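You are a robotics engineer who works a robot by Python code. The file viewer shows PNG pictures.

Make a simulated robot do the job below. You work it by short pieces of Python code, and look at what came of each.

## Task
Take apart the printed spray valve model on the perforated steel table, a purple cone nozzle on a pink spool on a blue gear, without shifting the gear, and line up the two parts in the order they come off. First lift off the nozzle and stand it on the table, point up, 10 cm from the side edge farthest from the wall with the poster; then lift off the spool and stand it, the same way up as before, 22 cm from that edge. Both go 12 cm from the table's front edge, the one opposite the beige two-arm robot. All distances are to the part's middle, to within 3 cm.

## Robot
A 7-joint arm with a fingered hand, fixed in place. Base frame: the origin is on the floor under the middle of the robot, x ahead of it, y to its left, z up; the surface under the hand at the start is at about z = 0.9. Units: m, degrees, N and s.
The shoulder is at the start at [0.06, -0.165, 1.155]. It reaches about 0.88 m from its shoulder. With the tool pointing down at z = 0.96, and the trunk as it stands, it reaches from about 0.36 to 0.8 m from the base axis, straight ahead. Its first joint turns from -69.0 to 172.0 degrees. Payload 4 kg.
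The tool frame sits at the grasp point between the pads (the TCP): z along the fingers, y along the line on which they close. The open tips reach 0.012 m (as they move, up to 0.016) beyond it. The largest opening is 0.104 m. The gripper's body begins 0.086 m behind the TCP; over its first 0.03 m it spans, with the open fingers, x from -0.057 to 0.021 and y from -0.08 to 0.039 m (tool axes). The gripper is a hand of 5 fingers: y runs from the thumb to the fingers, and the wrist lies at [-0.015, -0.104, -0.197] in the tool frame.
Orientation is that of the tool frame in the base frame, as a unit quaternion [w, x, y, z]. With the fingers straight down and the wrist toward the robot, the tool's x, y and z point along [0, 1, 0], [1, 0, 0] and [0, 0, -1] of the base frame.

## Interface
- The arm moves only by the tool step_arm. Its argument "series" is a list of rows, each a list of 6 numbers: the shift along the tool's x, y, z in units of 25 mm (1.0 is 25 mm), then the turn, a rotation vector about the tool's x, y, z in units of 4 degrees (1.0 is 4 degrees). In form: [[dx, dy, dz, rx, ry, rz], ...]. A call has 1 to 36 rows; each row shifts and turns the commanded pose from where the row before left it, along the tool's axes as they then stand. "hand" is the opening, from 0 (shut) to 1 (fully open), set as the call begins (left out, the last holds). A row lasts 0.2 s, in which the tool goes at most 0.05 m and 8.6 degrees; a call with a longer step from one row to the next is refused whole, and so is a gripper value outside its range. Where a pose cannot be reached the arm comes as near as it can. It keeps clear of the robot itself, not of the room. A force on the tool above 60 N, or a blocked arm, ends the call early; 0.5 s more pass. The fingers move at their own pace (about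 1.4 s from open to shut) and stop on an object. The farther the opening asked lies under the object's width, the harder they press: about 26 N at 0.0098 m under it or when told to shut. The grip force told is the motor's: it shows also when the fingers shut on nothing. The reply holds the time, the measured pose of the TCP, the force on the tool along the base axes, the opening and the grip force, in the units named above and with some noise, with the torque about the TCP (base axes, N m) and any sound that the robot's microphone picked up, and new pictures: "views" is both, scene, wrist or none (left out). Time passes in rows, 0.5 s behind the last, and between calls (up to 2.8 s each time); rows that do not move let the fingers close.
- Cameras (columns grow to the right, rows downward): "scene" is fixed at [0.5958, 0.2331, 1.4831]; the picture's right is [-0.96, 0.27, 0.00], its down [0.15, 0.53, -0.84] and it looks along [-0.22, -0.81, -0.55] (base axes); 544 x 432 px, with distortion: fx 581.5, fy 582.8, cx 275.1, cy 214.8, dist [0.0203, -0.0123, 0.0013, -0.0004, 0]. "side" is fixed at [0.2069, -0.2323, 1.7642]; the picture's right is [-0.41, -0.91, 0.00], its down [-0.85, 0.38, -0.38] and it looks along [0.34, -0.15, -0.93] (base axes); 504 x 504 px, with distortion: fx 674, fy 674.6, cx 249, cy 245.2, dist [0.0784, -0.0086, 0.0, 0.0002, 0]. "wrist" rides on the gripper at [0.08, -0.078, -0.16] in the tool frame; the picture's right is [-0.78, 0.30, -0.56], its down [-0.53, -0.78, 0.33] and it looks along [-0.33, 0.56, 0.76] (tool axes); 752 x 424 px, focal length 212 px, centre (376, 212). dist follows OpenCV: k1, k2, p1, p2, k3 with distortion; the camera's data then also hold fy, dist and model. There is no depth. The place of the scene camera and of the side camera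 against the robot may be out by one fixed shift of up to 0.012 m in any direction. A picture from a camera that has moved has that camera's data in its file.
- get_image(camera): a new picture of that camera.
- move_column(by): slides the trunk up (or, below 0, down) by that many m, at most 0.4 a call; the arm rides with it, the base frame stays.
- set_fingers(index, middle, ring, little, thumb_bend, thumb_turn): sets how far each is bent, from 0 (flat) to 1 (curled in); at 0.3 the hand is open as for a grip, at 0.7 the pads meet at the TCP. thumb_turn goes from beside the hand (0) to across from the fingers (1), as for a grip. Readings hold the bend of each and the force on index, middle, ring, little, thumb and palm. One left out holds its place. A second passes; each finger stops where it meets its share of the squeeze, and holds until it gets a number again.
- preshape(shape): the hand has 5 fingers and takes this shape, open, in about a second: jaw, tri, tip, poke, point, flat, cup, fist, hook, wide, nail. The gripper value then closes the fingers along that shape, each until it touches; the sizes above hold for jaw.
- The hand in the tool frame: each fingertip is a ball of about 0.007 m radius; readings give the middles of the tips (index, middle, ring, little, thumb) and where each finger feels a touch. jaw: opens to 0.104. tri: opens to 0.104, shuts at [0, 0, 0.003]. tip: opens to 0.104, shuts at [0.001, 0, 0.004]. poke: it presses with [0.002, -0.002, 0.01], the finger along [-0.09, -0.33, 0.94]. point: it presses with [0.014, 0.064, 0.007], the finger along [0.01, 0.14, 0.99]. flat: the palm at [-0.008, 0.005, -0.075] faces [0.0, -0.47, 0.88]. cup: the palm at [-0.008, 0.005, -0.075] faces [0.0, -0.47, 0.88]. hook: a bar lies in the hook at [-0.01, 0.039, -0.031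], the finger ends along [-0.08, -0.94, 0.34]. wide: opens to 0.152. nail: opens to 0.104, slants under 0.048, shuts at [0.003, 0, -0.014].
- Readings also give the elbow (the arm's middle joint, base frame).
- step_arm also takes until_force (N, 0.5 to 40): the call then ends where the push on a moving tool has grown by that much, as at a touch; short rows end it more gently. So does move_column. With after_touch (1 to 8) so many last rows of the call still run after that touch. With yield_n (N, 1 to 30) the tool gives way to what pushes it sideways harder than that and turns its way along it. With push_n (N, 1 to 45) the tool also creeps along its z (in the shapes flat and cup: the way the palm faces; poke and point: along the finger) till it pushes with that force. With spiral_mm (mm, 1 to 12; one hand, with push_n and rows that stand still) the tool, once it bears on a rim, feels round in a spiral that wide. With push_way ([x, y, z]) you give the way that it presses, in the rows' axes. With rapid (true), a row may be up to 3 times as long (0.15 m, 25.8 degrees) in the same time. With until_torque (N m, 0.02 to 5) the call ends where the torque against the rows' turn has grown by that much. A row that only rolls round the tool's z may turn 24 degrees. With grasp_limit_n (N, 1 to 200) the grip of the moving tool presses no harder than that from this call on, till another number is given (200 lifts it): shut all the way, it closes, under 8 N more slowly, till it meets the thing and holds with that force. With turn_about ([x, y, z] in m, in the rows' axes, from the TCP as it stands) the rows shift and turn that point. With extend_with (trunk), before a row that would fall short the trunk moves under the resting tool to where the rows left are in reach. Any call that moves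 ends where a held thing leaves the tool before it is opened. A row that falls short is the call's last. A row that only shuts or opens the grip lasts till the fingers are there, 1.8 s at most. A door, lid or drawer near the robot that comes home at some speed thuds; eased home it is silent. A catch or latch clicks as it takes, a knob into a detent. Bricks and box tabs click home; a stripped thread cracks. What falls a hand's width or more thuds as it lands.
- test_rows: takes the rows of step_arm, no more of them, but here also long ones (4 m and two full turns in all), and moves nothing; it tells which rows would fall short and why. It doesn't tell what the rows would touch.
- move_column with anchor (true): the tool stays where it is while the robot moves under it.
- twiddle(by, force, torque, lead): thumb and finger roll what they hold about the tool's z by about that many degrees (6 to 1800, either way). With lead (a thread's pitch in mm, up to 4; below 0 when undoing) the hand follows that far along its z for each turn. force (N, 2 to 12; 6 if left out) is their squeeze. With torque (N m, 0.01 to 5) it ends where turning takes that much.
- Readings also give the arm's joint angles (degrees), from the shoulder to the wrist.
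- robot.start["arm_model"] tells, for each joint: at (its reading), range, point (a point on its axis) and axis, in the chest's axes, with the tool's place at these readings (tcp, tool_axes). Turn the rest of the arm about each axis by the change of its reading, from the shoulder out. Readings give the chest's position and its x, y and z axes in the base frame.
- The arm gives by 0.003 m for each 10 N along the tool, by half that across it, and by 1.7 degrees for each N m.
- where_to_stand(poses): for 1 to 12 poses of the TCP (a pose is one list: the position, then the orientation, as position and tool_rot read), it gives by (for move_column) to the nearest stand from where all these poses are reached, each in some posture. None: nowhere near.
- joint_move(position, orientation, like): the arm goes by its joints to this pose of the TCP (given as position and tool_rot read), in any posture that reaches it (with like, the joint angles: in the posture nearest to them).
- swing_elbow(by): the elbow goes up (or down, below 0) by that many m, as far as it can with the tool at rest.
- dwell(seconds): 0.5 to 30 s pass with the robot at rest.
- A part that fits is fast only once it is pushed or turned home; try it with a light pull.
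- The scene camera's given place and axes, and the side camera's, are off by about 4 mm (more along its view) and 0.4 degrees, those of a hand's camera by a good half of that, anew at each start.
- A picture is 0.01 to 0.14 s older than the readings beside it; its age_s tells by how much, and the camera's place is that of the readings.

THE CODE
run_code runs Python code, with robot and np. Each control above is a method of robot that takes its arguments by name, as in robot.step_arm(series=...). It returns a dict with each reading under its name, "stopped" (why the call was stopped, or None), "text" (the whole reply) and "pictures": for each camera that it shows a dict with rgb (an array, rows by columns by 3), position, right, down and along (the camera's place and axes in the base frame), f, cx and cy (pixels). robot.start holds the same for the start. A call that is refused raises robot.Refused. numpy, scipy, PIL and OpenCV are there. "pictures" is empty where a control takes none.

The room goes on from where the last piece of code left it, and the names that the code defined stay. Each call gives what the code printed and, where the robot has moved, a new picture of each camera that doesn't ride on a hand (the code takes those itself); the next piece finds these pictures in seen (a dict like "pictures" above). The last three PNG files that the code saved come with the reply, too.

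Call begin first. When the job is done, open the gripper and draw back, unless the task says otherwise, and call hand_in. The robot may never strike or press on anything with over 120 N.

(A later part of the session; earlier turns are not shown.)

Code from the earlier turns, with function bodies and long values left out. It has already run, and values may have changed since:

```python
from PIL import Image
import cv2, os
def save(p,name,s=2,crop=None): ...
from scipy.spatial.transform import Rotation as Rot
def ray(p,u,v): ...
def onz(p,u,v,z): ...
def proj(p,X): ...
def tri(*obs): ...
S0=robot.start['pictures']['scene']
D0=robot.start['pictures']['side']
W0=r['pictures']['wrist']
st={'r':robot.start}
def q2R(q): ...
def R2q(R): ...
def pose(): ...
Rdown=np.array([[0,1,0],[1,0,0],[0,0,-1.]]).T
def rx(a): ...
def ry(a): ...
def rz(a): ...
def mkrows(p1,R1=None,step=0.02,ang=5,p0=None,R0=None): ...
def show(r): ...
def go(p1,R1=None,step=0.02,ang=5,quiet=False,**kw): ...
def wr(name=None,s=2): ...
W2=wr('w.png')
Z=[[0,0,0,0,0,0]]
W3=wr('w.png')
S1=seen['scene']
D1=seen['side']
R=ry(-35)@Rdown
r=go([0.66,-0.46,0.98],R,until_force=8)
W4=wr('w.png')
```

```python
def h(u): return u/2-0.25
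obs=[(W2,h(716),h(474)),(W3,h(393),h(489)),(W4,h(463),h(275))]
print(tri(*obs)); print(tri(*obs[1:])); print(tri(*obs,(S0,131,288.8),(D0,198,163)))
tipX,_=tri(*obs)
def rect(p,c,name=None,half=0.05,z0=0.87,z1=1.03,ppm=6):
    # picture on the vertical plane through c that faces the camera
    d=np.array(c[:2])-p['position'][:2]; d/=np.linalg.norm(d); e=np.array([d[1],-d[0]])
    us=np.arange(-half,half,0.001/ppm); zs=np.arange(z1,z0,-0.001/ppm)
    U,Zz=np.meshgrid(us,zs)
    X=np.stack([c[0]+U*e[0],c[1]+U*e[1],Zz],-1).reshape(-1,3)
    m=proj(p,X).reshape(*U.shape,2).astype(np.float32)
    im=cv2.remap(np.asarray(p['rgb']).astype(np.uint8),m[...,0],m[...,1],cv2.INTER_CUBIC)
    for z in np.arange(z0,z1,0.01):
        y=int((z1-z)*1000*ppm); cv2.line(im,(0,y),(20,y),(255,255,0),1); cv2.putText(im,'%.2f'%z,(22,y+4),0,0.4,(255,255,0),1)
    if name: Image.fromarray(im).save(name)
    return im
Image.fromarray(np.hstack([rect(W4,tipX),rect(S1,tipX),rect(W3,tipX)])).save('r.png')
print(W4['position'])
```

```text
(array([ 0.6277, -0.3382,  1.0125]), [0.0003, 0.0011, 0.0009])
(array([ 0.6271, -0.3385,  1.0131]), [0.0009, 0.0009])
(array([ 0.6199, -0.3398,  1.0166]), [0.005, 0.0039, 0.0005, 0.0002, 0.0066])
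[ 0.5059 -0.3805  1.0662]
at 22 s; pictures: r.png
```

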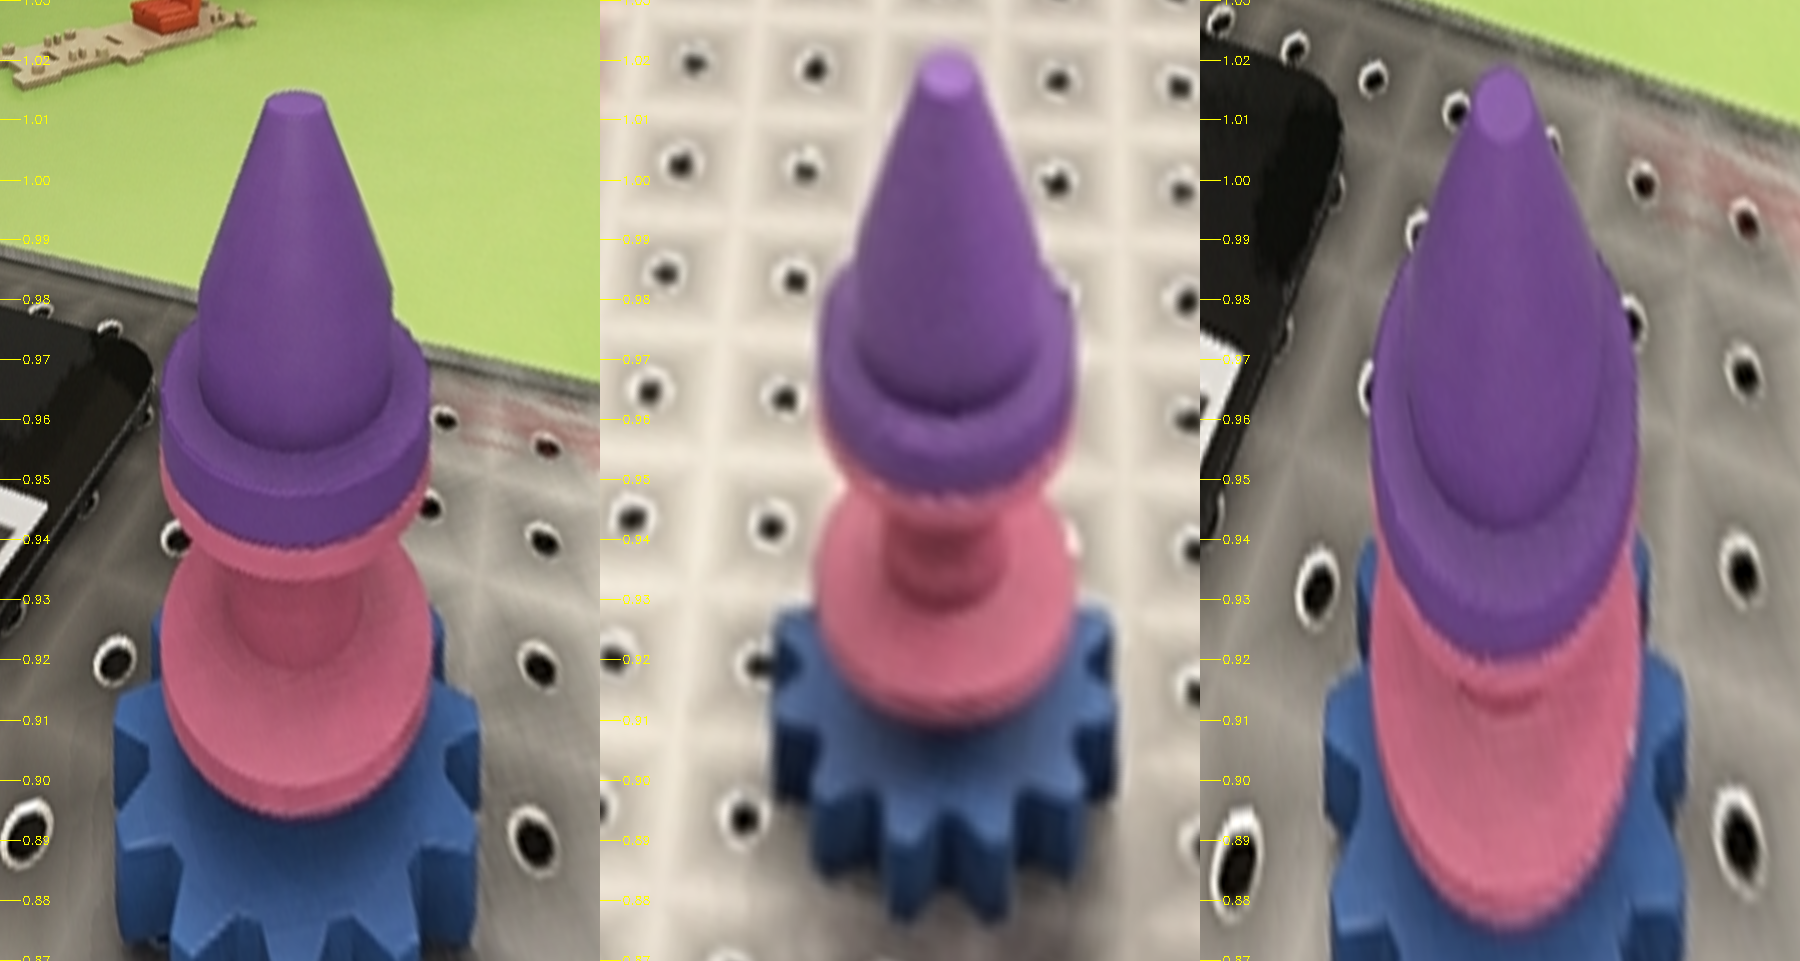

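```python
for a,b in [((411,645),(449,581)),((376,695),(404,639)),((263,741),(236,692)),((187,722),(110,658)),((182,637),(111,537)),((332,758),(344,722)),((394,773),(438,748)),((451,788),(520,771))]:
    print(tri((W3,h(a[0]),h(a[1])),(W4,h(b[0]),h(b[1]))))
print('right edge',onz(W3,h(734),h(800),.9),onz(W3,h(736),h(640),.9),onz(W4,h(870),h(845),.9),onz(W2,h(845),h(845),.9))
print('side cam front edge',onz(D1,100,447,.9),onz(D1,300,359,.9))
print(Rdown)
for yaw in (0,-15,-30,15):
  R=rz(yaw)@Rdown
  P=[[0.6277,-0.3382,1.08],[0.6277,-0.3382,0.955],[0.6277,-0.3382,1.03],[0.482,-0.493,1.03],[0.482,-0.493,0.908],[0.482,-0.493,1.03],[0.482,-0.373,1.03],[0.482,-0.373,0.93]]
  p0,R0=pose(); rows=[]
  for p in P:
    rows+=mkrows(p,R,step=0.1,ang=30,p0=p0,R0=R0); p0=np.array(p);R0=R
  print(yaw,len(rows),robot.test_rows(series=rows)['text'])
save(D1,'si.png',2)
```

```text
(array([ 0.6373, -0.376 ,  0.894 ]), [0.0005, 0.0005])
(array([ 0.6114, -0.3756,  0.8939]), [0.0008, 0.0008])
(array([ 0.5846, -0.3496,  0.8953]), [0.0008, 0.0008])
(array([ 0.5846, -0.3237,  0.8954]), [0.0008, 0.0008])
(array([ 0.6099, -0.2985,  0.8971]), [0.001, 0.001])
(array([ 0.5856, -0.3757,  0.8924]), [0.0007, 0.0007])
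(array([ 0.5864, -0.4021,  0.8905]), [0.0002, 0.0002])
(array([ 0.5851, -0.4282,  0.893 ]), [0.0002, 0.0002])
right edge [ 0.6089 -0.5952  0.9   ] [ 0.7204 -0.5959  0.9   ] [ 0.5902 -0.5912  0.9   ] [ 0.4451 -0.5928  0.9   ]
side cam front edge [ 0.3594 -0.1006  0.9   ] [ 0.357  -0.3711  0.9   ]
[[ 0.  1.  0.]
 [ 1.  0.  0.]
 [ 0.  0. -1.]]
0 15 would fall short: row 8, 9, 11, 12 (row 8: joint 7 at its end (1 is at the shoulder); short by 0.021 m and 0.0 degrees; another posture of the arm reaches the last pose; with extend_with the robot looks for a place from which the rows are in reach)
fingertips at the last pose, as now bent (base frame): [[0.526, -0.363, 0.925], [0.526, -0.381, 0.925], [0.475, -0.397, 0.984], [0.474, -0.409, 0.991], [0.438, -0.372, 0.925]]
-15 15 every row is in reach
fingertips at the last pose, as now bent (base frame): [[0.526, -0.375, 0.925], [0.522, -0.392, 0.925], [0.469, -0.394, 0.984], [0.465, -0.406, 0.99], [0.439, -0.361, 0.925]]
-30 15 every row is in reach
fingertips at the last pose, as now bent (base frame): [[0.524, -0.386, 0.925], [0.515, -0.402, 0.925], [0.464, -0.39, 0.984], [0.457, -0.4, 0.99], [0.444, -0.35, 0.925]]
15 15 would fall short: row 2, 3, 4, 5, 6, 7, 8, 9, 10, 11, 12, 13, 14 (row 2: joint 7 at its end (1 is at the shoulder); short by 0.038 m and 9.0 degrees; another posture of the arm reaches the last pose; with extend_with the robot looks for a place from which the rows are in reach)
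fingertips at the last pose, as now bent (base frame): [[0.522, -0.353, 0.925], [0.526, -0.37, 0.925], [0.482, -0.398, 0.985], [0.484, -0.41, 0.991], [0.439, -0.384, 0.925]]
at 22 s; pictures: scene, side, si.png
```

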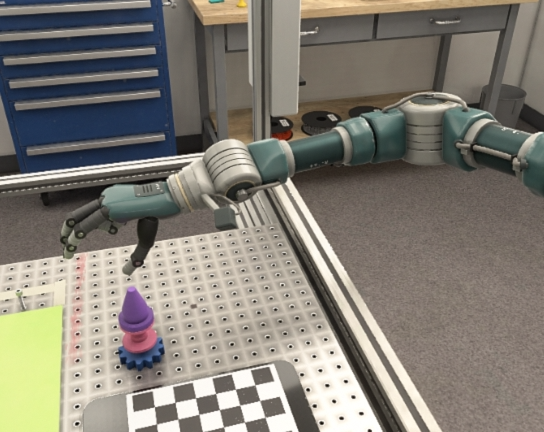

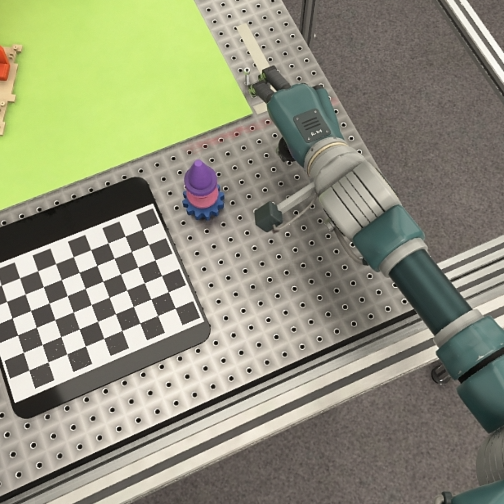

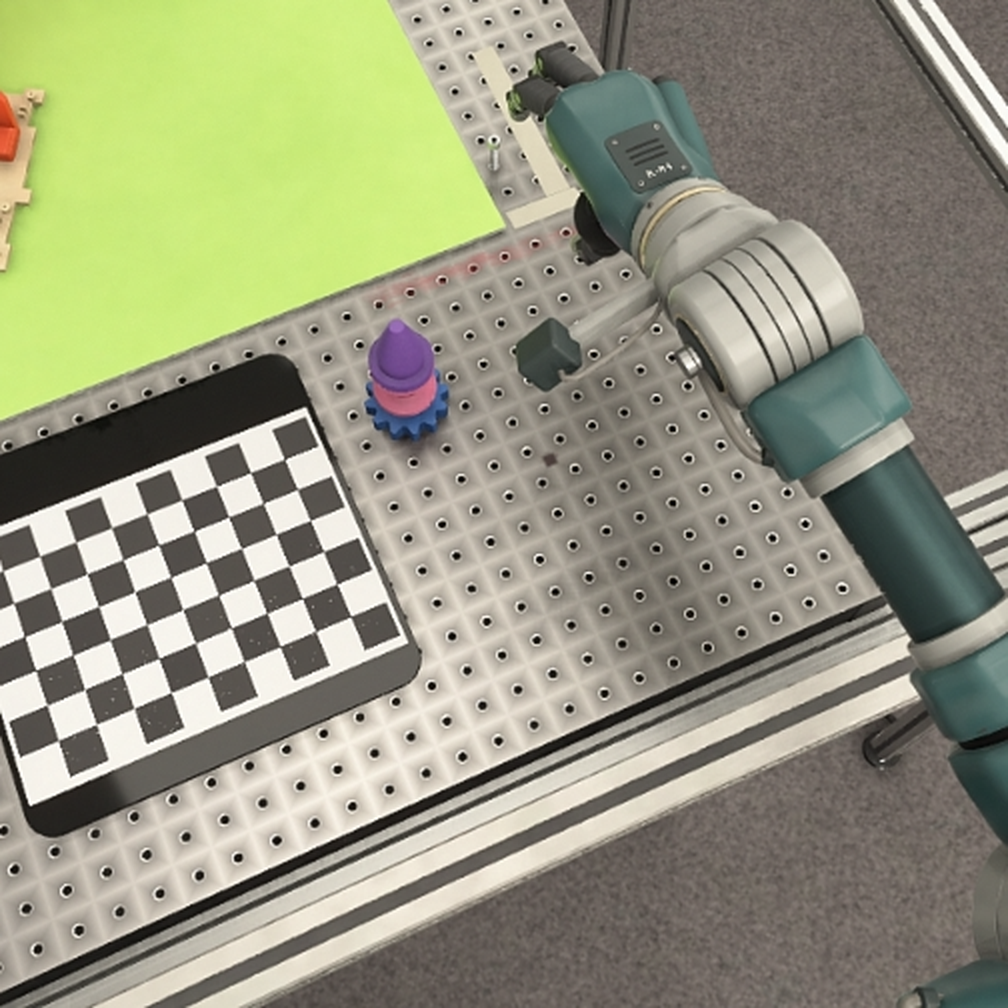

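```python
Rg=rz(-20)@Rdown
r=go([0.62,-0.46,1.05],ry(-20)@Rdown,quiet=True)
r=go([0.52,-0.46,1.03],Rg)
W5=wr()
r=go([0.52,-0.46,0.935],Rg,step=0.015)
W6=wr('w.png')
r=go([0.52,-0.46,0.895],Rg,step=0.0015,until_force=1.5)
print(r['text'])
r=robot.dwell(seconds=0.5); st['r']=r; print(r['text'])
r=go([0.52,-0.46,0.96],Rg,step=0.01)
```

```text
{'stopped': None, 't': 25.4, 'position': [0.5211, -0.4604, 1.0311], 'tool_rot': [-0.002, 0.82, 0.572, 0.003], 'ft_force': [0.1, 0.5, -0.2], 'moment': [0.01, -0.02, 0.03], 'gripper_width': 0.0711, 'grasp_force': 0.0, 'finger forces': [0.0, 0.0, 0.0, 0.0, 0.0, 0.0], 'joint angles': [64.1, 83.7, -49.9, 100.9, -111.9, 74.3, -143.2], 'elbow': [0.1109, -0.5007, 1.1485]}
{'stopped': None, 't': 27.2, 'position': [0.5195, -0.4597, 0.9352], 'tool_rot': [0.0, 0.819, 0.573, -0.001], 'ft_force': [0.3, 0.4, -0.6], 'moment': [0.01, 0.04, -0.02], 'gripper_width': 0.0711, 'grasp_force': 0.1, 'finger forces': [0.0, 0.0, 0.0, 0.0, 0.1, 0.0], 'joint angles': [53.8, 85.4, -56.1, 102.5, -117.9, 59.8, -136.5], 'elbow': [0.1014, -0.5032, 1.1453]}
{'stopped': "stopped in row 18: the force on the tool changed by as much as was asked; the commanded pose now lies on the row's line, as far along as the tool got", 't': 31.2, 'position': [0.5204, -0.4593, 0.9129], 'tool_rot': [0.001, 0.819, 0.573, -0.001], 'ft_force': [-0.4, 0.3, 1.9], 'moment': [-0.03, -0.05, -0.02], 'gripper_width': 0.0711, 'grasp_force': 0.1, 'finger forces': [0.1, 0.5, 0.0, 0.0, 0.0, 0.0], 'joint angles': [51.6, 84.8, -57.4, 101.7, -120.0, 56.7, -135.0], 'elbow': [0.1022, -0.5016, 1.1394]}
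t: 31.2
position: [0.5204, -0.4593, 0.9129]
tool_rot: [0.001, 0.819, 0.573, -0.001]
ft_force: [-0.4, 0.3, 1.9]
moment: [-0.03, -0.05, -0.02]
gripper_width: 0.0711
grasp_force: 0.1
shape: tri
bend: [0.42, 0.42, 0.95, 0.96, 0.43, 0.99]
finger forces: [0.1, 0.5, 0.0, 0.0, 0.0, 0.0]
fingertips: [[0.0085, 0.0431, 0.004], [-0.0088, 0.0431, 0.0038], [-0.0251, -0.0072, -0.0561], [-0.0368, -0.0077, -0.0621], [-0.0004, -0.0444, 0.0035]]
touch: [-, [-0.0133, 0.0436, 0.0122], -, -, -]
joint angles: [51.6, 84.8, -57.4, 101.7, -120.0, 56.7, -135.0]
elbow: [0.1022, -0.5016, 1.1394]
joints allow a turn about the tool's z of: [320.0, -20.0]
trunk travel left (down, up): [-0.656, 0.254]
chest position: [0.002, -0.0048, 1.1614]
chest axes: [[1.0, 0.0, -0.0015], [0.0, 1.0, 0.0041], [0.0015, -0.0041, 1.0]]
stopped in row 18: the force on the tool changed by as much as was asked; the commanded pose now lies on the row's line, as far along as the tool got
t: 31.7
position: [0.5203, -0.4593, 0.913]
tool_rot: [0.001, 0.819, 0.573, -0.001]
ft_force: [-0.8, 0.1, 0.6]
mean force: [0.1, -0.07, 0.7]
moment: [-0.04, 0.01, 0.0]
gripper_width: 0.0711
grasp_force: 0.0
shape: tri
bend: [0.42, 0.42, 0.95, 0.96, 0.43, 0.99]
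finger forces: [0.0, 0.3, 0.1, 0.1, 0.1, 0.0]
fingertips: [[0.0085, 0.0431, 0.004], [-0.0088, 0.0431, 0.0038], [-0.0251, -0.0072, -0.0561], [-0.0368, -0.0077, -0.0621], [-0.0004, -0.0444, 0.0035]]
touch: [-, [-0.0125, 0.0438, 0.0121], -, -, -]
joint angles: [51.7, 84.8, -57.4, 101.8, -120.0, 56.7, -135.0]
elbow: [0.1022, -0.5016, 1.1394]
trunk travel left (down, up): [-0.656, 0.254]
chest position: [0.0021, -0.0048, 1.1614]
chest axes: [[1.0, 0.0, -0.0015], [0.0, 1.0, 0.0041], [0.0015, -0.0041, 1.0]]
{'stopped': None, 't': 33.2, 'position': [0.5195, -0.4603, 0.9588], 'tool_rot': [0.002, 0.817, 0.576, 0.0], 'ft_force': [-0.2, -0.3, 0.4], 'moment': [-0.01, 0.02, -0.01], 'gripper_width': 0.0713, 'grasp_force': 0.0, 'finger forces': [0.1, 0.0, 0.0, 0.0, 0.1, 0.0], 'joint angles': [55.3, 85.7, -53.7, 102.5, -115.6, 62.7, -139.2], 'elbow': [0.0999, -0.501, 1.1454]}
at 33 s; pictures: scene, side, w.png
```

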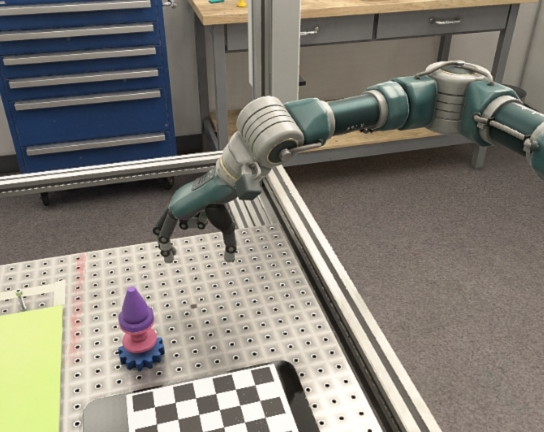

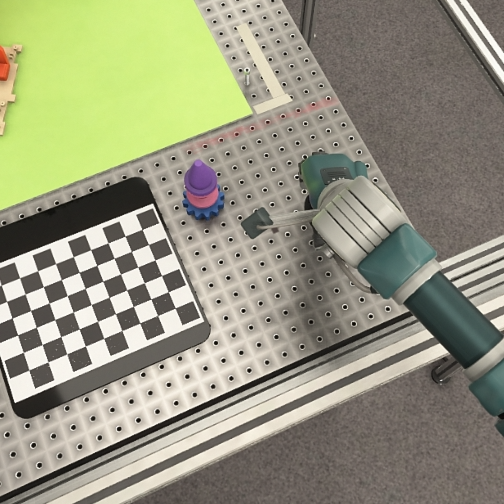

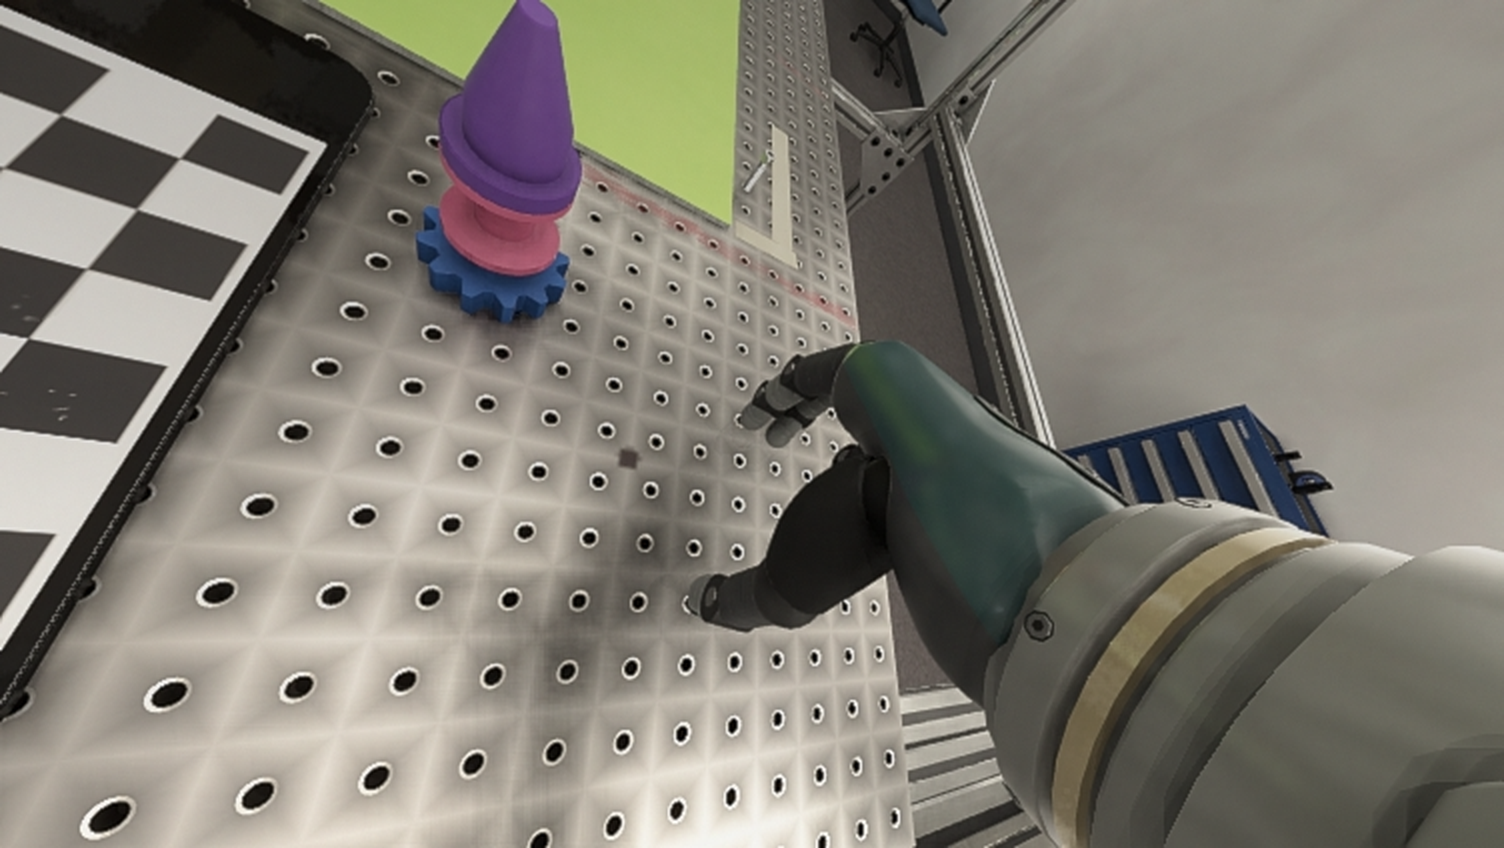

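```python
from scipy import ndimage as ndi
from scipy.optimize import least_squares
ZT=0.9005
def holes(p,rmax=0.45):
    g=cv2.cvtColor(np.asarray(p['rgb']).astype(np.uint8),cv2.COLOR_RGB2GRAY).astype(np.float32)
    # top view on the table plane
    xs=np.arange(0.34,0.72,0.0005); ys=np.arange(-0.62,-0.10,0.0005)
    X,Y=np.meshgrid(xs,ys,indexing='ij')
    P=np.stack([X,Y,np.full_like(X,ZT)],-1).reshape(-1,3)
    dep=((P-p['position'])@p['along']).reshape(X.shape)
    m=proj(p,P).reshape(*X.shape,2).astype(np.float32); m[dep<0.03]=-10
    T=cv2.remap(g,m[...,0],m[...,1],cv2.INTER_LINEAR)
    yy,xx=np.mgrid[-11:12,-11:12]*0.5; rr=np.hypot(xx,yy)
    tp=np.where(rr<2.6,0.0,np.where(rr<4.0,1.0,0.65)).astype(np.float32); tp=cv2.GaussianBlur(tp,(0,0),1.2)
    C=cv2.matchTemplate(T,tp,cv2.TM_CCOEFF_NORMED)
    pk=np.argwhere((C==ndi.maximum_filter(C,21))&(C>0.75))
    out=[]
    for i,j in pk:
        if i<1 or j<1 or i>=C.shape[0]-1 or j>=C.shape[1]-1: continue
        di=0.5*(C[i-1,j]-C[i+1,j])/(C[i-1,j]-2*C[i,j]+C[i+1,j]-1e-9); dj=0.5*(C[i,j-1]-C[i,j+1])/(C[i,j-1]-2*C[i,j]+C[i,j+1]-1e-9)
        out.append([xs[0]+(i+di+11)*0.0005,ys[0]+(j+dj+11)*0.0005,ZT])
    return np.array(out),T
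HS={}
for n,p in dict(W0=W0,W2=W2,W3=W3,W4=W4,W5=W5,W6=W6,S1=S1,D1=D1).items():
    H,T=holes(p); HS[n]=H
    ph=[np.angle(np.exp(2j*np.pi*H[:,k]/0.025).mean())/2/np.pi*0.025 for k in (0,1)]
    idx=np.round((H[:,:2]-ph)/0.025)
    A=np.c_[idx-idx.mean(0),np.ones(len(H))]
    co=np.linalg.lstsq(A,H[:,:2],rcond=None)[0]
    print(n,len(H),np.round(np.array(ph)*1000,1),(co[:2]*1000).ravel(),np.std(A@co-H[:,:2],0)*1000)
    if n in('W6','D1'): Image.fromarray(T[::-1,::-1].astype(np.uint8)).save(n+'.png')
```

```text
W0 71 [4.7 2.1] [25.1937  0.006  -0.0091 25.1325] [0.1296 0.1868]
W2 80 [ 5.1 -0.6] [25.3047  0.0704 -0.0256 25.2989] [0.1475 0.1537]
W3 60 [ 8.5 -3. ] [25.4876 -0.2002  0.1699 25.3957] [0.0879 0.1188]
W4 50 [ 7.3 -1.2] [25.2903  0.0294 -0.0216 25.2623] [0.0629 0.1174]
W5 124 [ 4.7 -2.4] [25.1961  0.0337 -0.0195 25.1633] [0.126  0.1248]
W6 110 [ 4.8 -3. ] [25.1431 -0.014  -0.0187 25.0894] [0.13   0.1358]
S1 179 [ 2.1 -5.6] [25.2157 -0.1419 -0.0442 25.1871] [2.1836 1.9729]
D1 147 [-3.1 -5.2] [25.2005  0.0302 -0.0481 25.1673] [0.0997 0.0892]
at 33 s; pictures: W6.png, D1.png
```

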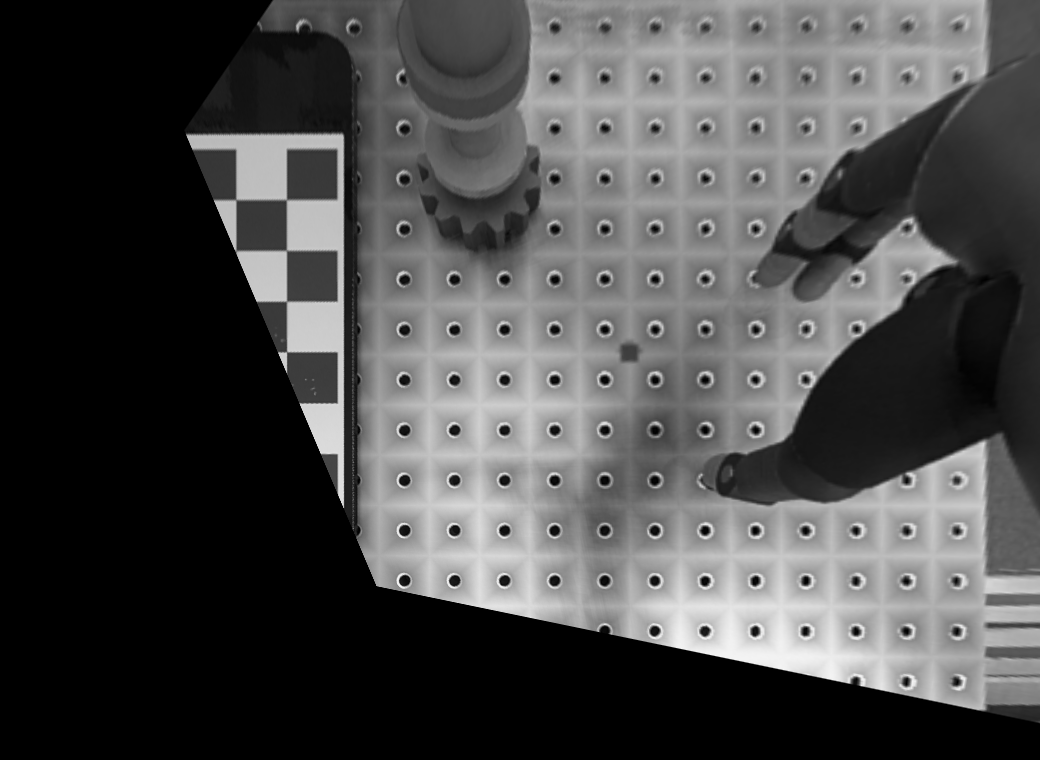

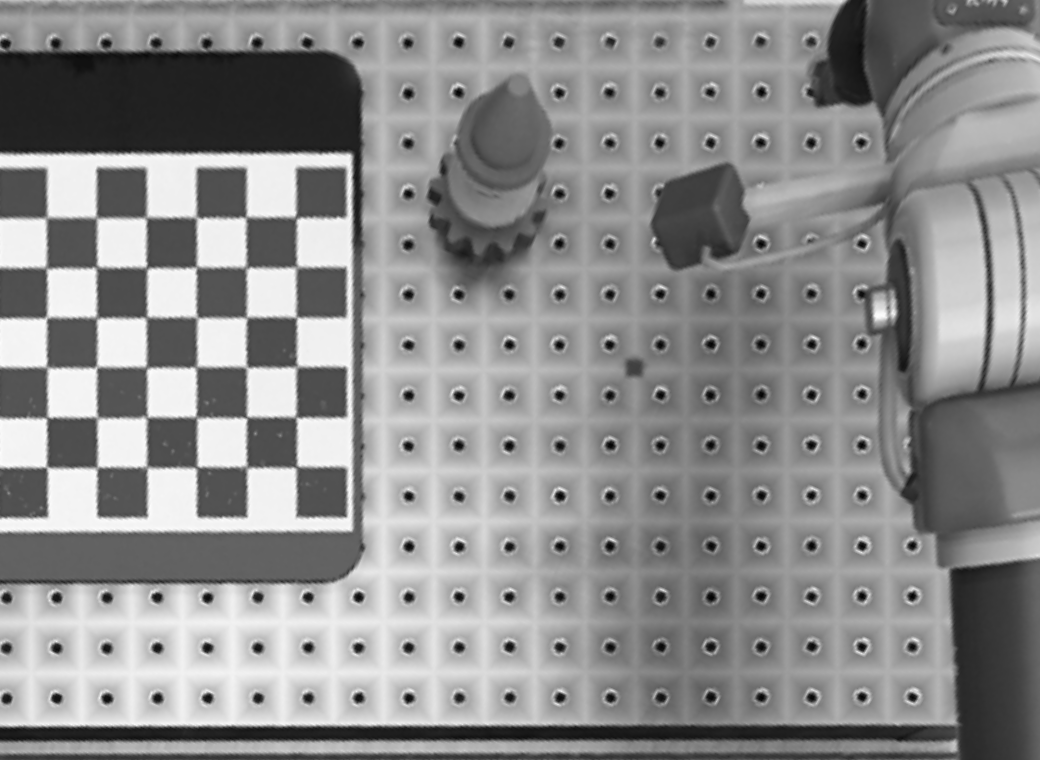

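```python
V=dict(W0=W0,W2=W2,W3=W3,W4=W4,W5=W5,W6=W6)
def camR(p): return np.array([p['right'],p['down'],p['along']]).T
def adj(p,x):
    R=camR(p); q=dict(p); R2=R@Rot.from_rotvec(x[3:6]).as_matrix()
    q['position']=np.array(p['position'])+R@x[:3]; q['right'],q['down'],q['along']=R2.T; return q
def gridpts(idx,g):
    c,s=np.cos(g[2]),np.sin(g[2]); xy=idx*g[3]
    return np.c_[g[0]+c*xy[:,0]-s*xy[:,1],g[1]+s*xy[:,0]+c*xy[:,1],np.full(len(idx),ZT)]
OB={}
for n,p in V.items():
    H=HS[n]; idx=np.round((H[:,:2]-[0.556,-0.4275])/0.0252); OB[n]=(idx,proj(p,H))
def res(x):
    g=x[:4];he=x[4:10];out=[he[:3]/0.002,he[3:]/np.radians(0.3)]
    for k,(n,p) in enumerate(V.items()):
        e=x[10+6*k:16+6*k]; q=adj(adj(p,he),e)
        out+= [((proj(q,gridpts(OB[n][0],g))-OB[n][1])/0.3).ravel(),e[:3]/0.0008,e[3:]/np.radians(0.2)]
    return np.concatenate(out)
s=least_squares(res,np.r_[0.556,-0.4275,0,0.0252,np.zeros(6+6*len(V))],x_scale=0.001,loss='soft_l1')
G=s.x[:4];HE=s.x[4:10];print(G,HE[:3]*1000,np.degrees(HE[3:]),np.std(s.fun))
VC={n:adj(adj(p,HE),s.x[10+6*k:16+6*k]) for k,(n,p) in enumerate(V.items())}
print(s.x[10:].reshape(-1,6)*[1000,1000,1000,57.3,57.3,57.3])
def pnp(p,off=(0,0)):
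    H,_=holes(p); uv=proj(p,H); idx=np.round((H[:,:2]+off-G[:2])/G[3])
    f=lambda e: np.r_[((proj(adj(p,e),gridpts(idx,G))-uv)/0.3).ravel(),e[:3]/0.01,e[3:]/0.02]
    s=least_squares(f,np.zeros(6),x_scale=0.001,loss='cauchy',f_scale=2)
    return adj(p,s.x)
SC=pnp(S1,(0.003,0.003));DC=pnp(D1,(0.008,0.003))
print(SC['position']-S1['position'],DC['position']-D1['position'])
ob=[(VC['W2'],h(716),h(474)),(VC['W3'],h(393),h(489)),(VC['W4'],h(463),h(275)),(SC,131,288.8),(DC,198,163)]
tipX,e=tri(*ob);print(tipX,e)
print('corner',onz(DC,452,292,ZT),'front',onz(DC,100,447,ZT),onz(DC,300,359,ZT),'right',onz(VC['W6'],h(895),h(660),ZT),onz(VC['W3'],h(734),h(800),ZT))
Image.fromarray(np.hstack([rect(VC['W4'],tipX),rect(SC,tipX),rect(VC['W6'],tipX)])).save('r.png')
print(VC['W4']['position'],VC['W6']['position'])
```

```text
[ 0.5528 -0.4268 -0.0008  0.0253] [ 0.8006  1.3806 -2.9123] [-0.0812 -0.0871  0.0285] 0.3424546640680171
[[ 0.609   0.1377 -0.3489 -0.0782  0.072  -0.0322]
 [-0.0495 -0.0839  0.2135  0.0078  0.0653  0.0994]
 [ 0.1106  0.239   0.4477  0.0313 -0.3843 -0.2215]
 [ 0.6087 -0.0642 -0.1779 -0.0373  0.0415  0.02  ]
 [-0.5834  0.3493 -0.0128  0.0839  0.0744  0.0826]
 [-0.5253 -0.3967 -0.3953 -0.0425 -0.1153  0.0075]]
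[0.0084 0.005  0.0027] [0.0062 0.0051 0.0067]
[ 0.6222 -0.3388  1.0143] [0.0014, 0.0006, 0.0001, 0.0003, 0.0007]
corner [ 0.3607 -0.5927  0.9005] front [ 0.3646 -0.0943  0.9005] [ 0.3614 -0.3665  0.9005] right [ 0.4472 -0.5933  0.9005] [ 0.6051 -0.594   0.9005]
[ 0.5025 -0.3813  1.0671] [ 0.4731 -0.3553  1.0978]
at 33 s; pictures: r.png
```

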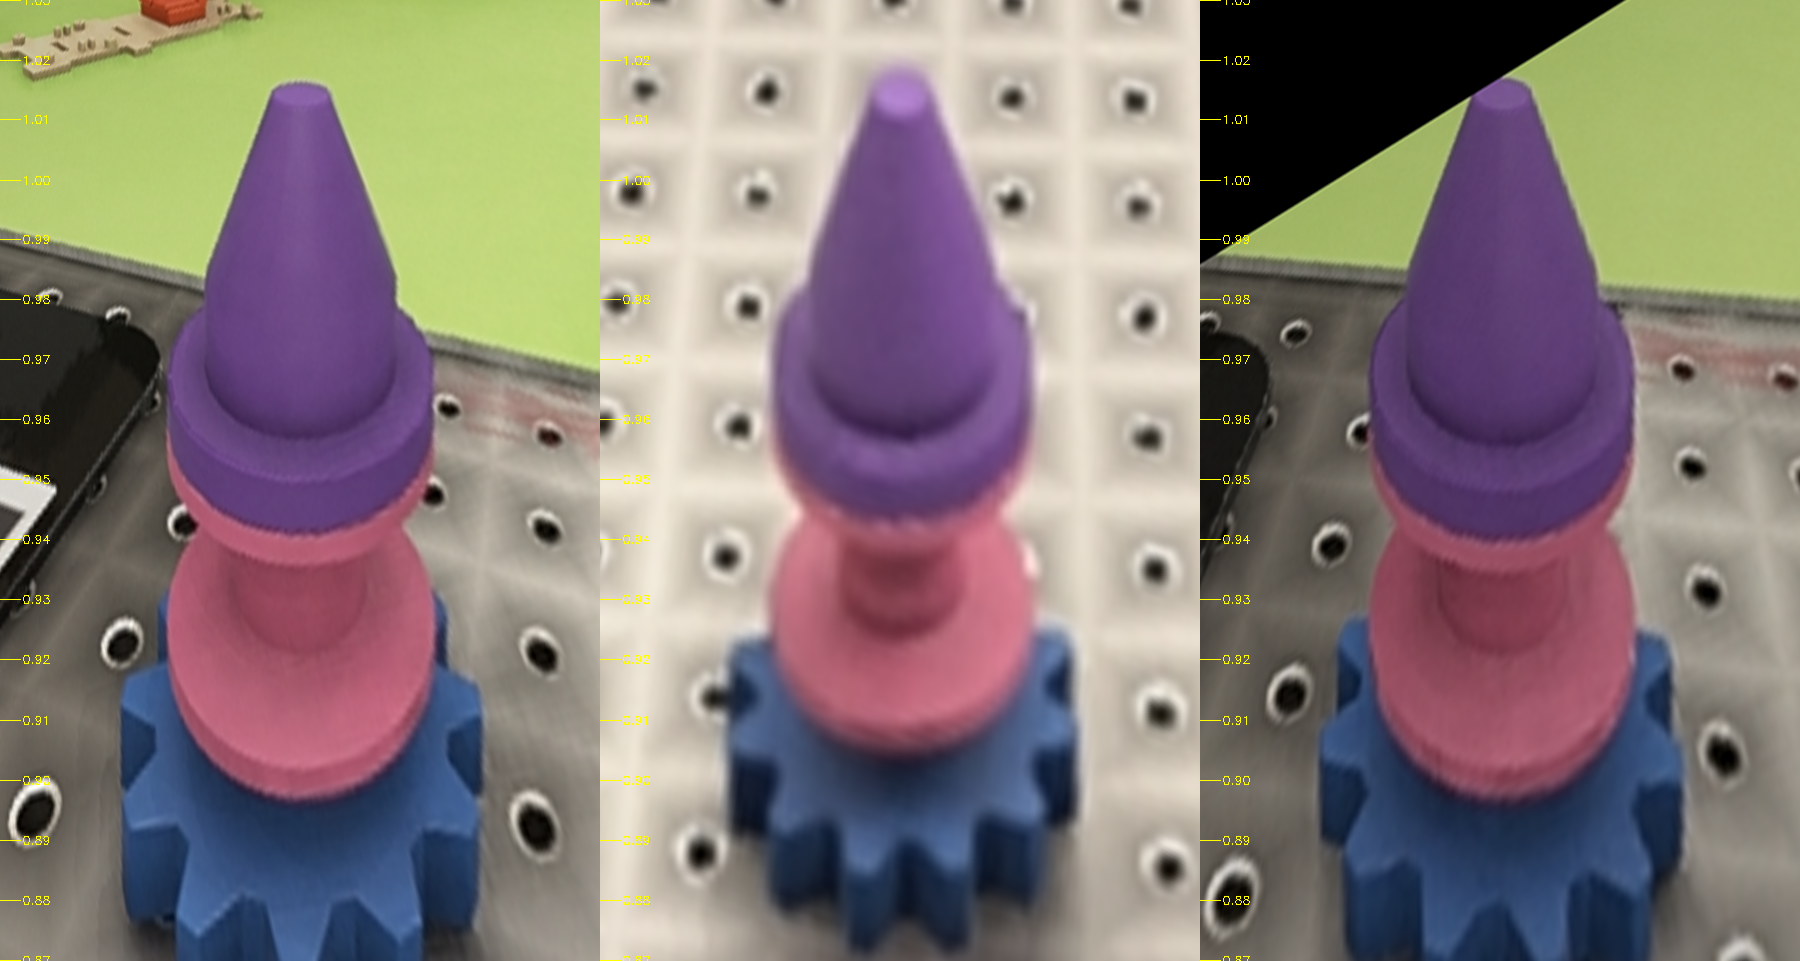

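```python
C=np.array([0.6224,-0.3390])
def wc(name=None,s=2):
    return adj(wr(name,s),HE)
def settle(n=3,**kw):
    r=robot.step_arm(series=Z*n,**kw); st['r']=r; return r
def avgpose(n=4):
    P=[];Q=[]
    for i in range(n):
        r=robot.dwell(seconds=0.5); P.append(r['position']); Q.append(q2R(r['tool_rot']))
    R=Rot.from_matrix(np.array(Q)).mean().as_matrix()
    r=dict(r); r['position']=list(np.mean(P,0)); r['tool_rot']=R2q(R); st['r']=r
    return np.mean(P,0),R
r=go([0.52,-0.46,1.065],Rg,quiet=True)
r=go([*C,1.065],Rg)
p,R=avgpose();print(p,np.degrees(Rot.from_matrix(R@Rg.T).as_rotvec()))
W7=wc()
r=go([*C,1.0],Rg,step=0.006,until_force=2)
p,R=avgpose();print(p,np.degrees(Rot.from_matrix(R@Rg.T).as_rotvec()))
W8=wc('w.png')
print(proj(W8,tipX)*2,proj(W7,tipX)*2)
save(W7,'w7.png',2)
```

```text
{'stopped': None, 't': 36.9, 'position': [0.6225, -0.3388, 1.0657], 'tool_rot': [0.0, 0.82, 0.572, -0.002], 'ft_force': [0.8, 0.3, 1.2], 'moment': [0.01, -0.03, 0.0], 'gripper_width': 0.0713, 'grasp_force': 0.0, 'finger forces': [0.1, 0.0, 0.0, 0.1, 0.0, 0.0], 'joint angles': [75.0, 56.2, -50.0, 91.4, -126.5, 91.5, -137.1], 'elbow': [0.2589, -0.4384, 1.1201]}
[ 0.6221 -0.339   1.0656] [-0.0657  0.0939 -0.2038]
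{'stopped': None, 't': 41.9, 'position': [0.6211, -0.3383, 0.9983], 'tool_rot': [-0.002, 0.817, 0.577, 0.003], 'ft_force': [0.0, 0.5, 0.1], 'moment': [-0.02, 0.01, 0.0], 'gripper_width': 0.0713, 'grasp_force': 0.1, 'finger forces': [0.0, 0.0, 0.1, 0.0, 0.1, 0.0], 'joint angles': [67.2, 58.6, -51.6, 93.7, -128.2, 83.3, -134.0], 'elbow': [0.2395, -0.4492, 1.097]}
[ 0.6212 -0.3381  0.9986] [ 0.3848 -0.1501  0.4627]
[[760.7193 492.9651]] [[692.4034 520.2603]]
at 44 s; pictures: scene, side, w.png, w7.png
```

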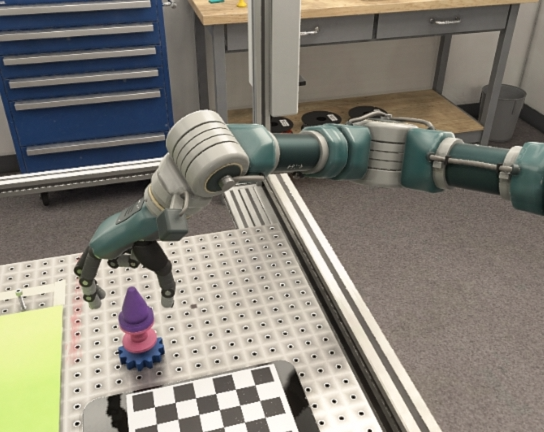

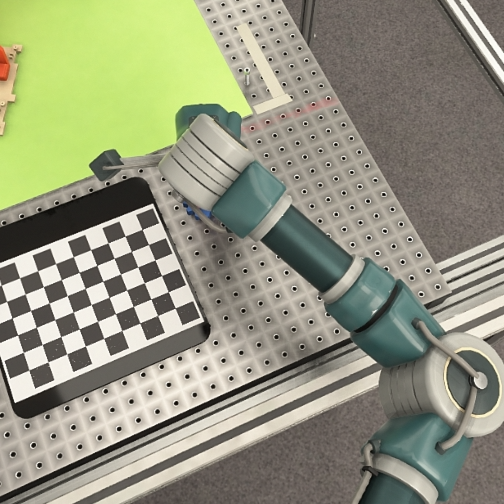

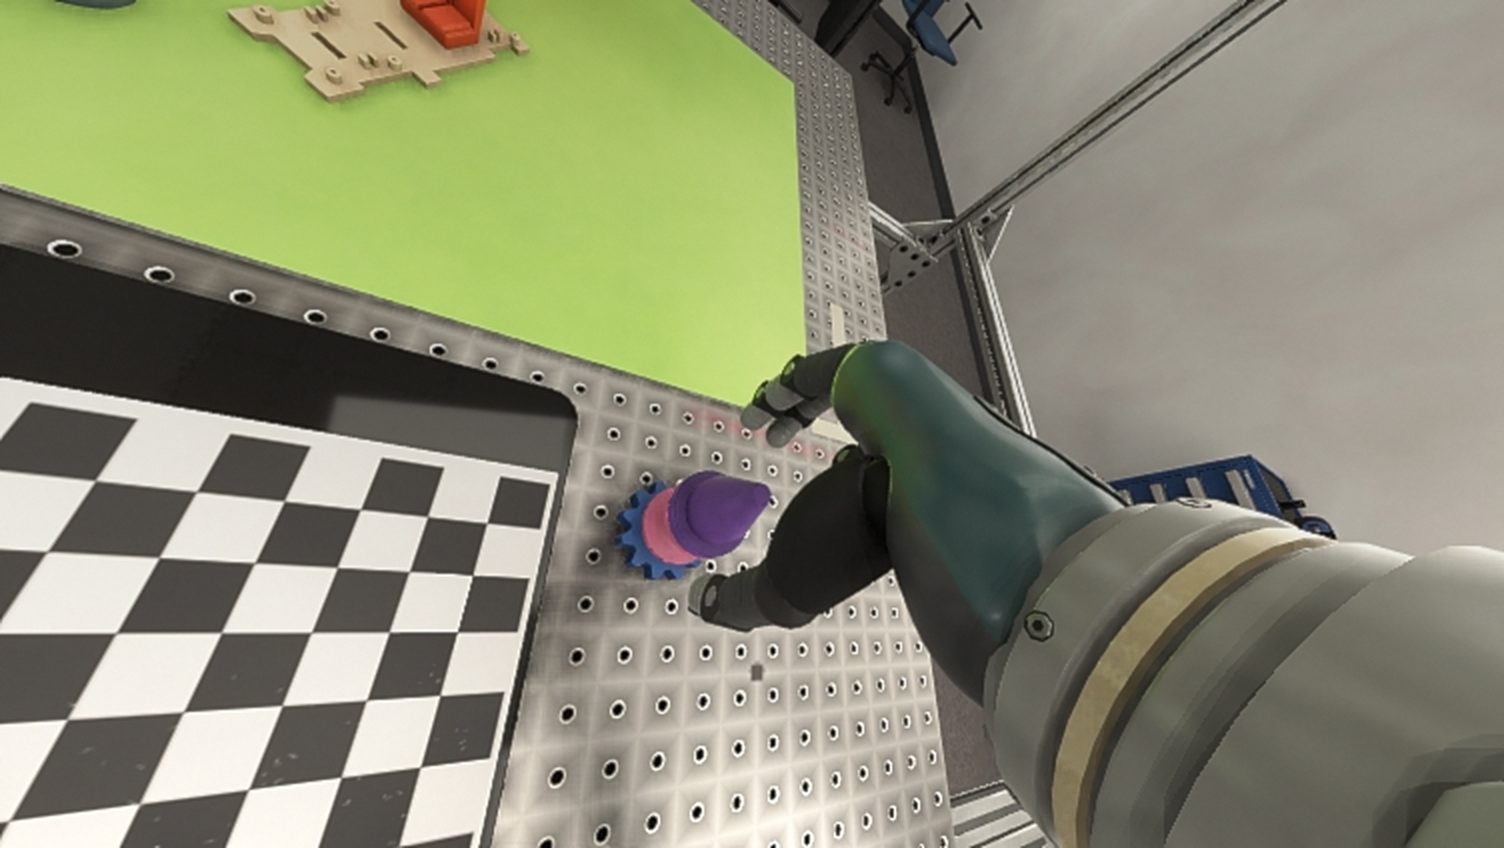

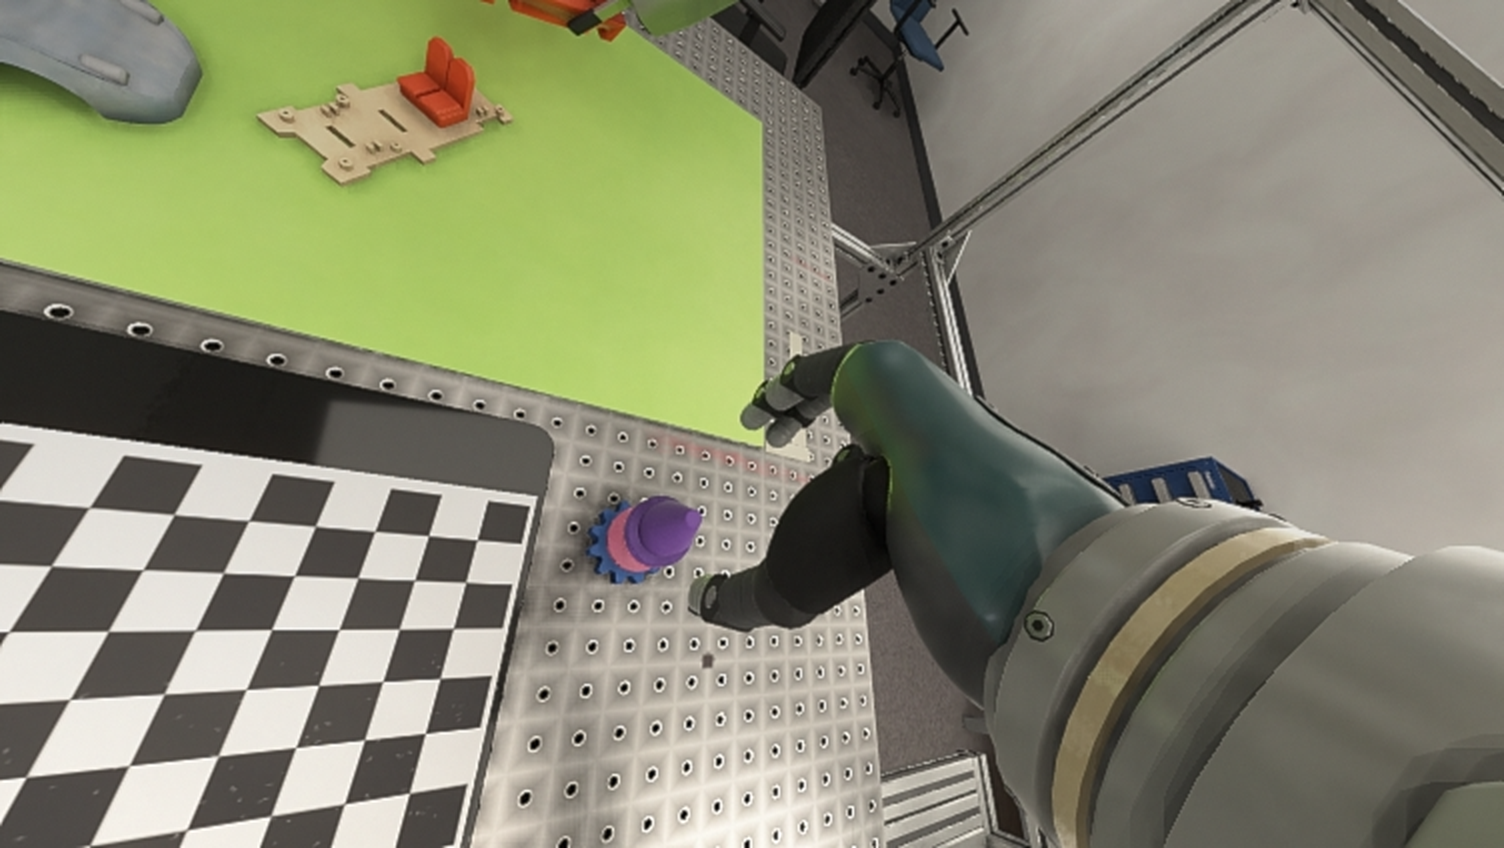

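```python
def fine(t,R,tol=0.0006,it=3):
    for i in range(it):
        p,Rm=avgpose(3)
        if np.linalg.norm(p-t)<tol: break
        go(t,R,step=0.004,quiet=True)
    else: p,Rm=avgpose(3)
    print('at',p,'err mm',(p-t)*1000,'deg',np.degrees(Rot.from_matrix(Rm@R.T).as_rotvec()))
    return p,Rm
t=np.array([*C,0.9725])
r=go(t,Rg,step=0.004,until_force=2)
if not r['stopped']:
    fine(t,Rg)
    r=settle(3,hand=0.56); print(r['text'])
def circ(c,z,rad): 
    a=np.linspace(0,2*np.pi,60); return np.c_[c[0]+rad*np.cos(a),c[1]+rad*np.sin(a),np.full(60,z)]
def overlay(p,crop,s,curves=(),pts=()):
    im=np.asarray(p['rgb']).astype(np.uint8)[crop[1]:crop[3],crop[0]:crop[2]]
    im=cv2.resize(im,None,fx=s,fy=s,interpolation=cv2.INTER_CUBIC)
    f=lambda X:((proj(p,X)-crop[:2]+0.5)*s-0.5)
    for c in curves:
        for q in f(c): cv2.circle(im,(int(q[0]),int(q[1])),1,(255,255,0),-1)
    for X in pts:
        q=f(X)[0]; cv2.drawMarker(im,(int(q[0]),int(q[1])),(0,255,0),cv2.MARKER_CROSS,10,1)
    return im
def tips():
    p,R=pose(); return [p+R@np.array(x) for x in st['r']['fingertips']]
def sc():
    p=robot.get_image(camera='scene')['pictures']['scene']; q=dict(SC); q['rgb']=p['rgb']; return q
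def sd():
    p=robot.get_image(camera='side')['pictures']['side']; q=dict(DC); q['rgb']=p['rgb']; return q
def both(curves=(),pts=(),scrop=(85,260,195,380),name='o.png'):
    w=wc(); s_=sc()
    Image.fromarray(np.hstack([overlay(w,np.array([300,190,430,310]),7,curves,pts),overlay(s_,np.array(scrop),7,curves,pts)])).save(name)
    return w,s_
w,s_=both([circ(C,0.9705,0.022),circ(C,1.0143,0.005)],tips())
```

```text
{'stopped': None, 't': 45.9, 'position': [0.6231, -0.3397, 0.972], 'tool_rot': [-0.001, 0.82, 0.573, -0.001], 'ft_force': [0.2, 1.0, -0.4], 'moment': [0.01, -0.02, 0.0], 'gripper_width': 0.0713, 'grasp_force': 0.2, 'finger forces': [0.1, 0.1, 0.0, 0.0, 0.1, 0.1], 'joint angles': [64.7, 58.6, -52.7, 93.5, -129.9, 80.6, -132.6], 'elbow': [0.2364, -0.4483, 1.0895]}
at [ 0.6222 -0.3395  0.9727] err mm [-0.2    -0.5333  0.2333] deg [ 0.0563  0.3191 -0.0566]
t: 54.6
position: [0.6222, -0.3396, 0.9727]
tool_rot: [-0.002, 0.82, 0.573, -0.002]
ft_force: [-0.4, 0.5, -0.3]
mean force: [0.06, -0.28, -0.19]
moment: [0.01, -0.04, -0.02]
gripper_width: 0.0573
grasp_force: 0.1
shape: tri
bend: [0.48, 0.48, 0.95, 0.96, 0.49, 1.0]
finger forces: [0.0, 0.1, 0.0, 0.0, 0.1, 0.0]
fingertips: [[0.0094, 0.0359, 0.004], [-0.0085, 0.0369, 0.0035], [-0.0246, -0.0075, -0.0546], [-0.0363, -0.0079, -0.0608], [0.0001, -0.0372, 0.0032]]
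joint angles: [64.6, 58.7, -52.7, 93.9, -129.8, 80.8, -132.4]
elbow: [0.2373, -0.4506, 1.0906]
joints allow a turn about the tool's z of: [130.0, -30.0]
trunk travel left (down, up): [-0.656, 0.254]
chest position: [0.0027, -0.0033, 1.1597]
chest axes: [[1.0, 0.0, -0.0025], [0.0, 1.0, 0.0035], [0.0025, -0.0035, 1.0]]
at 55 s; pictures: scene, side, o.png
```

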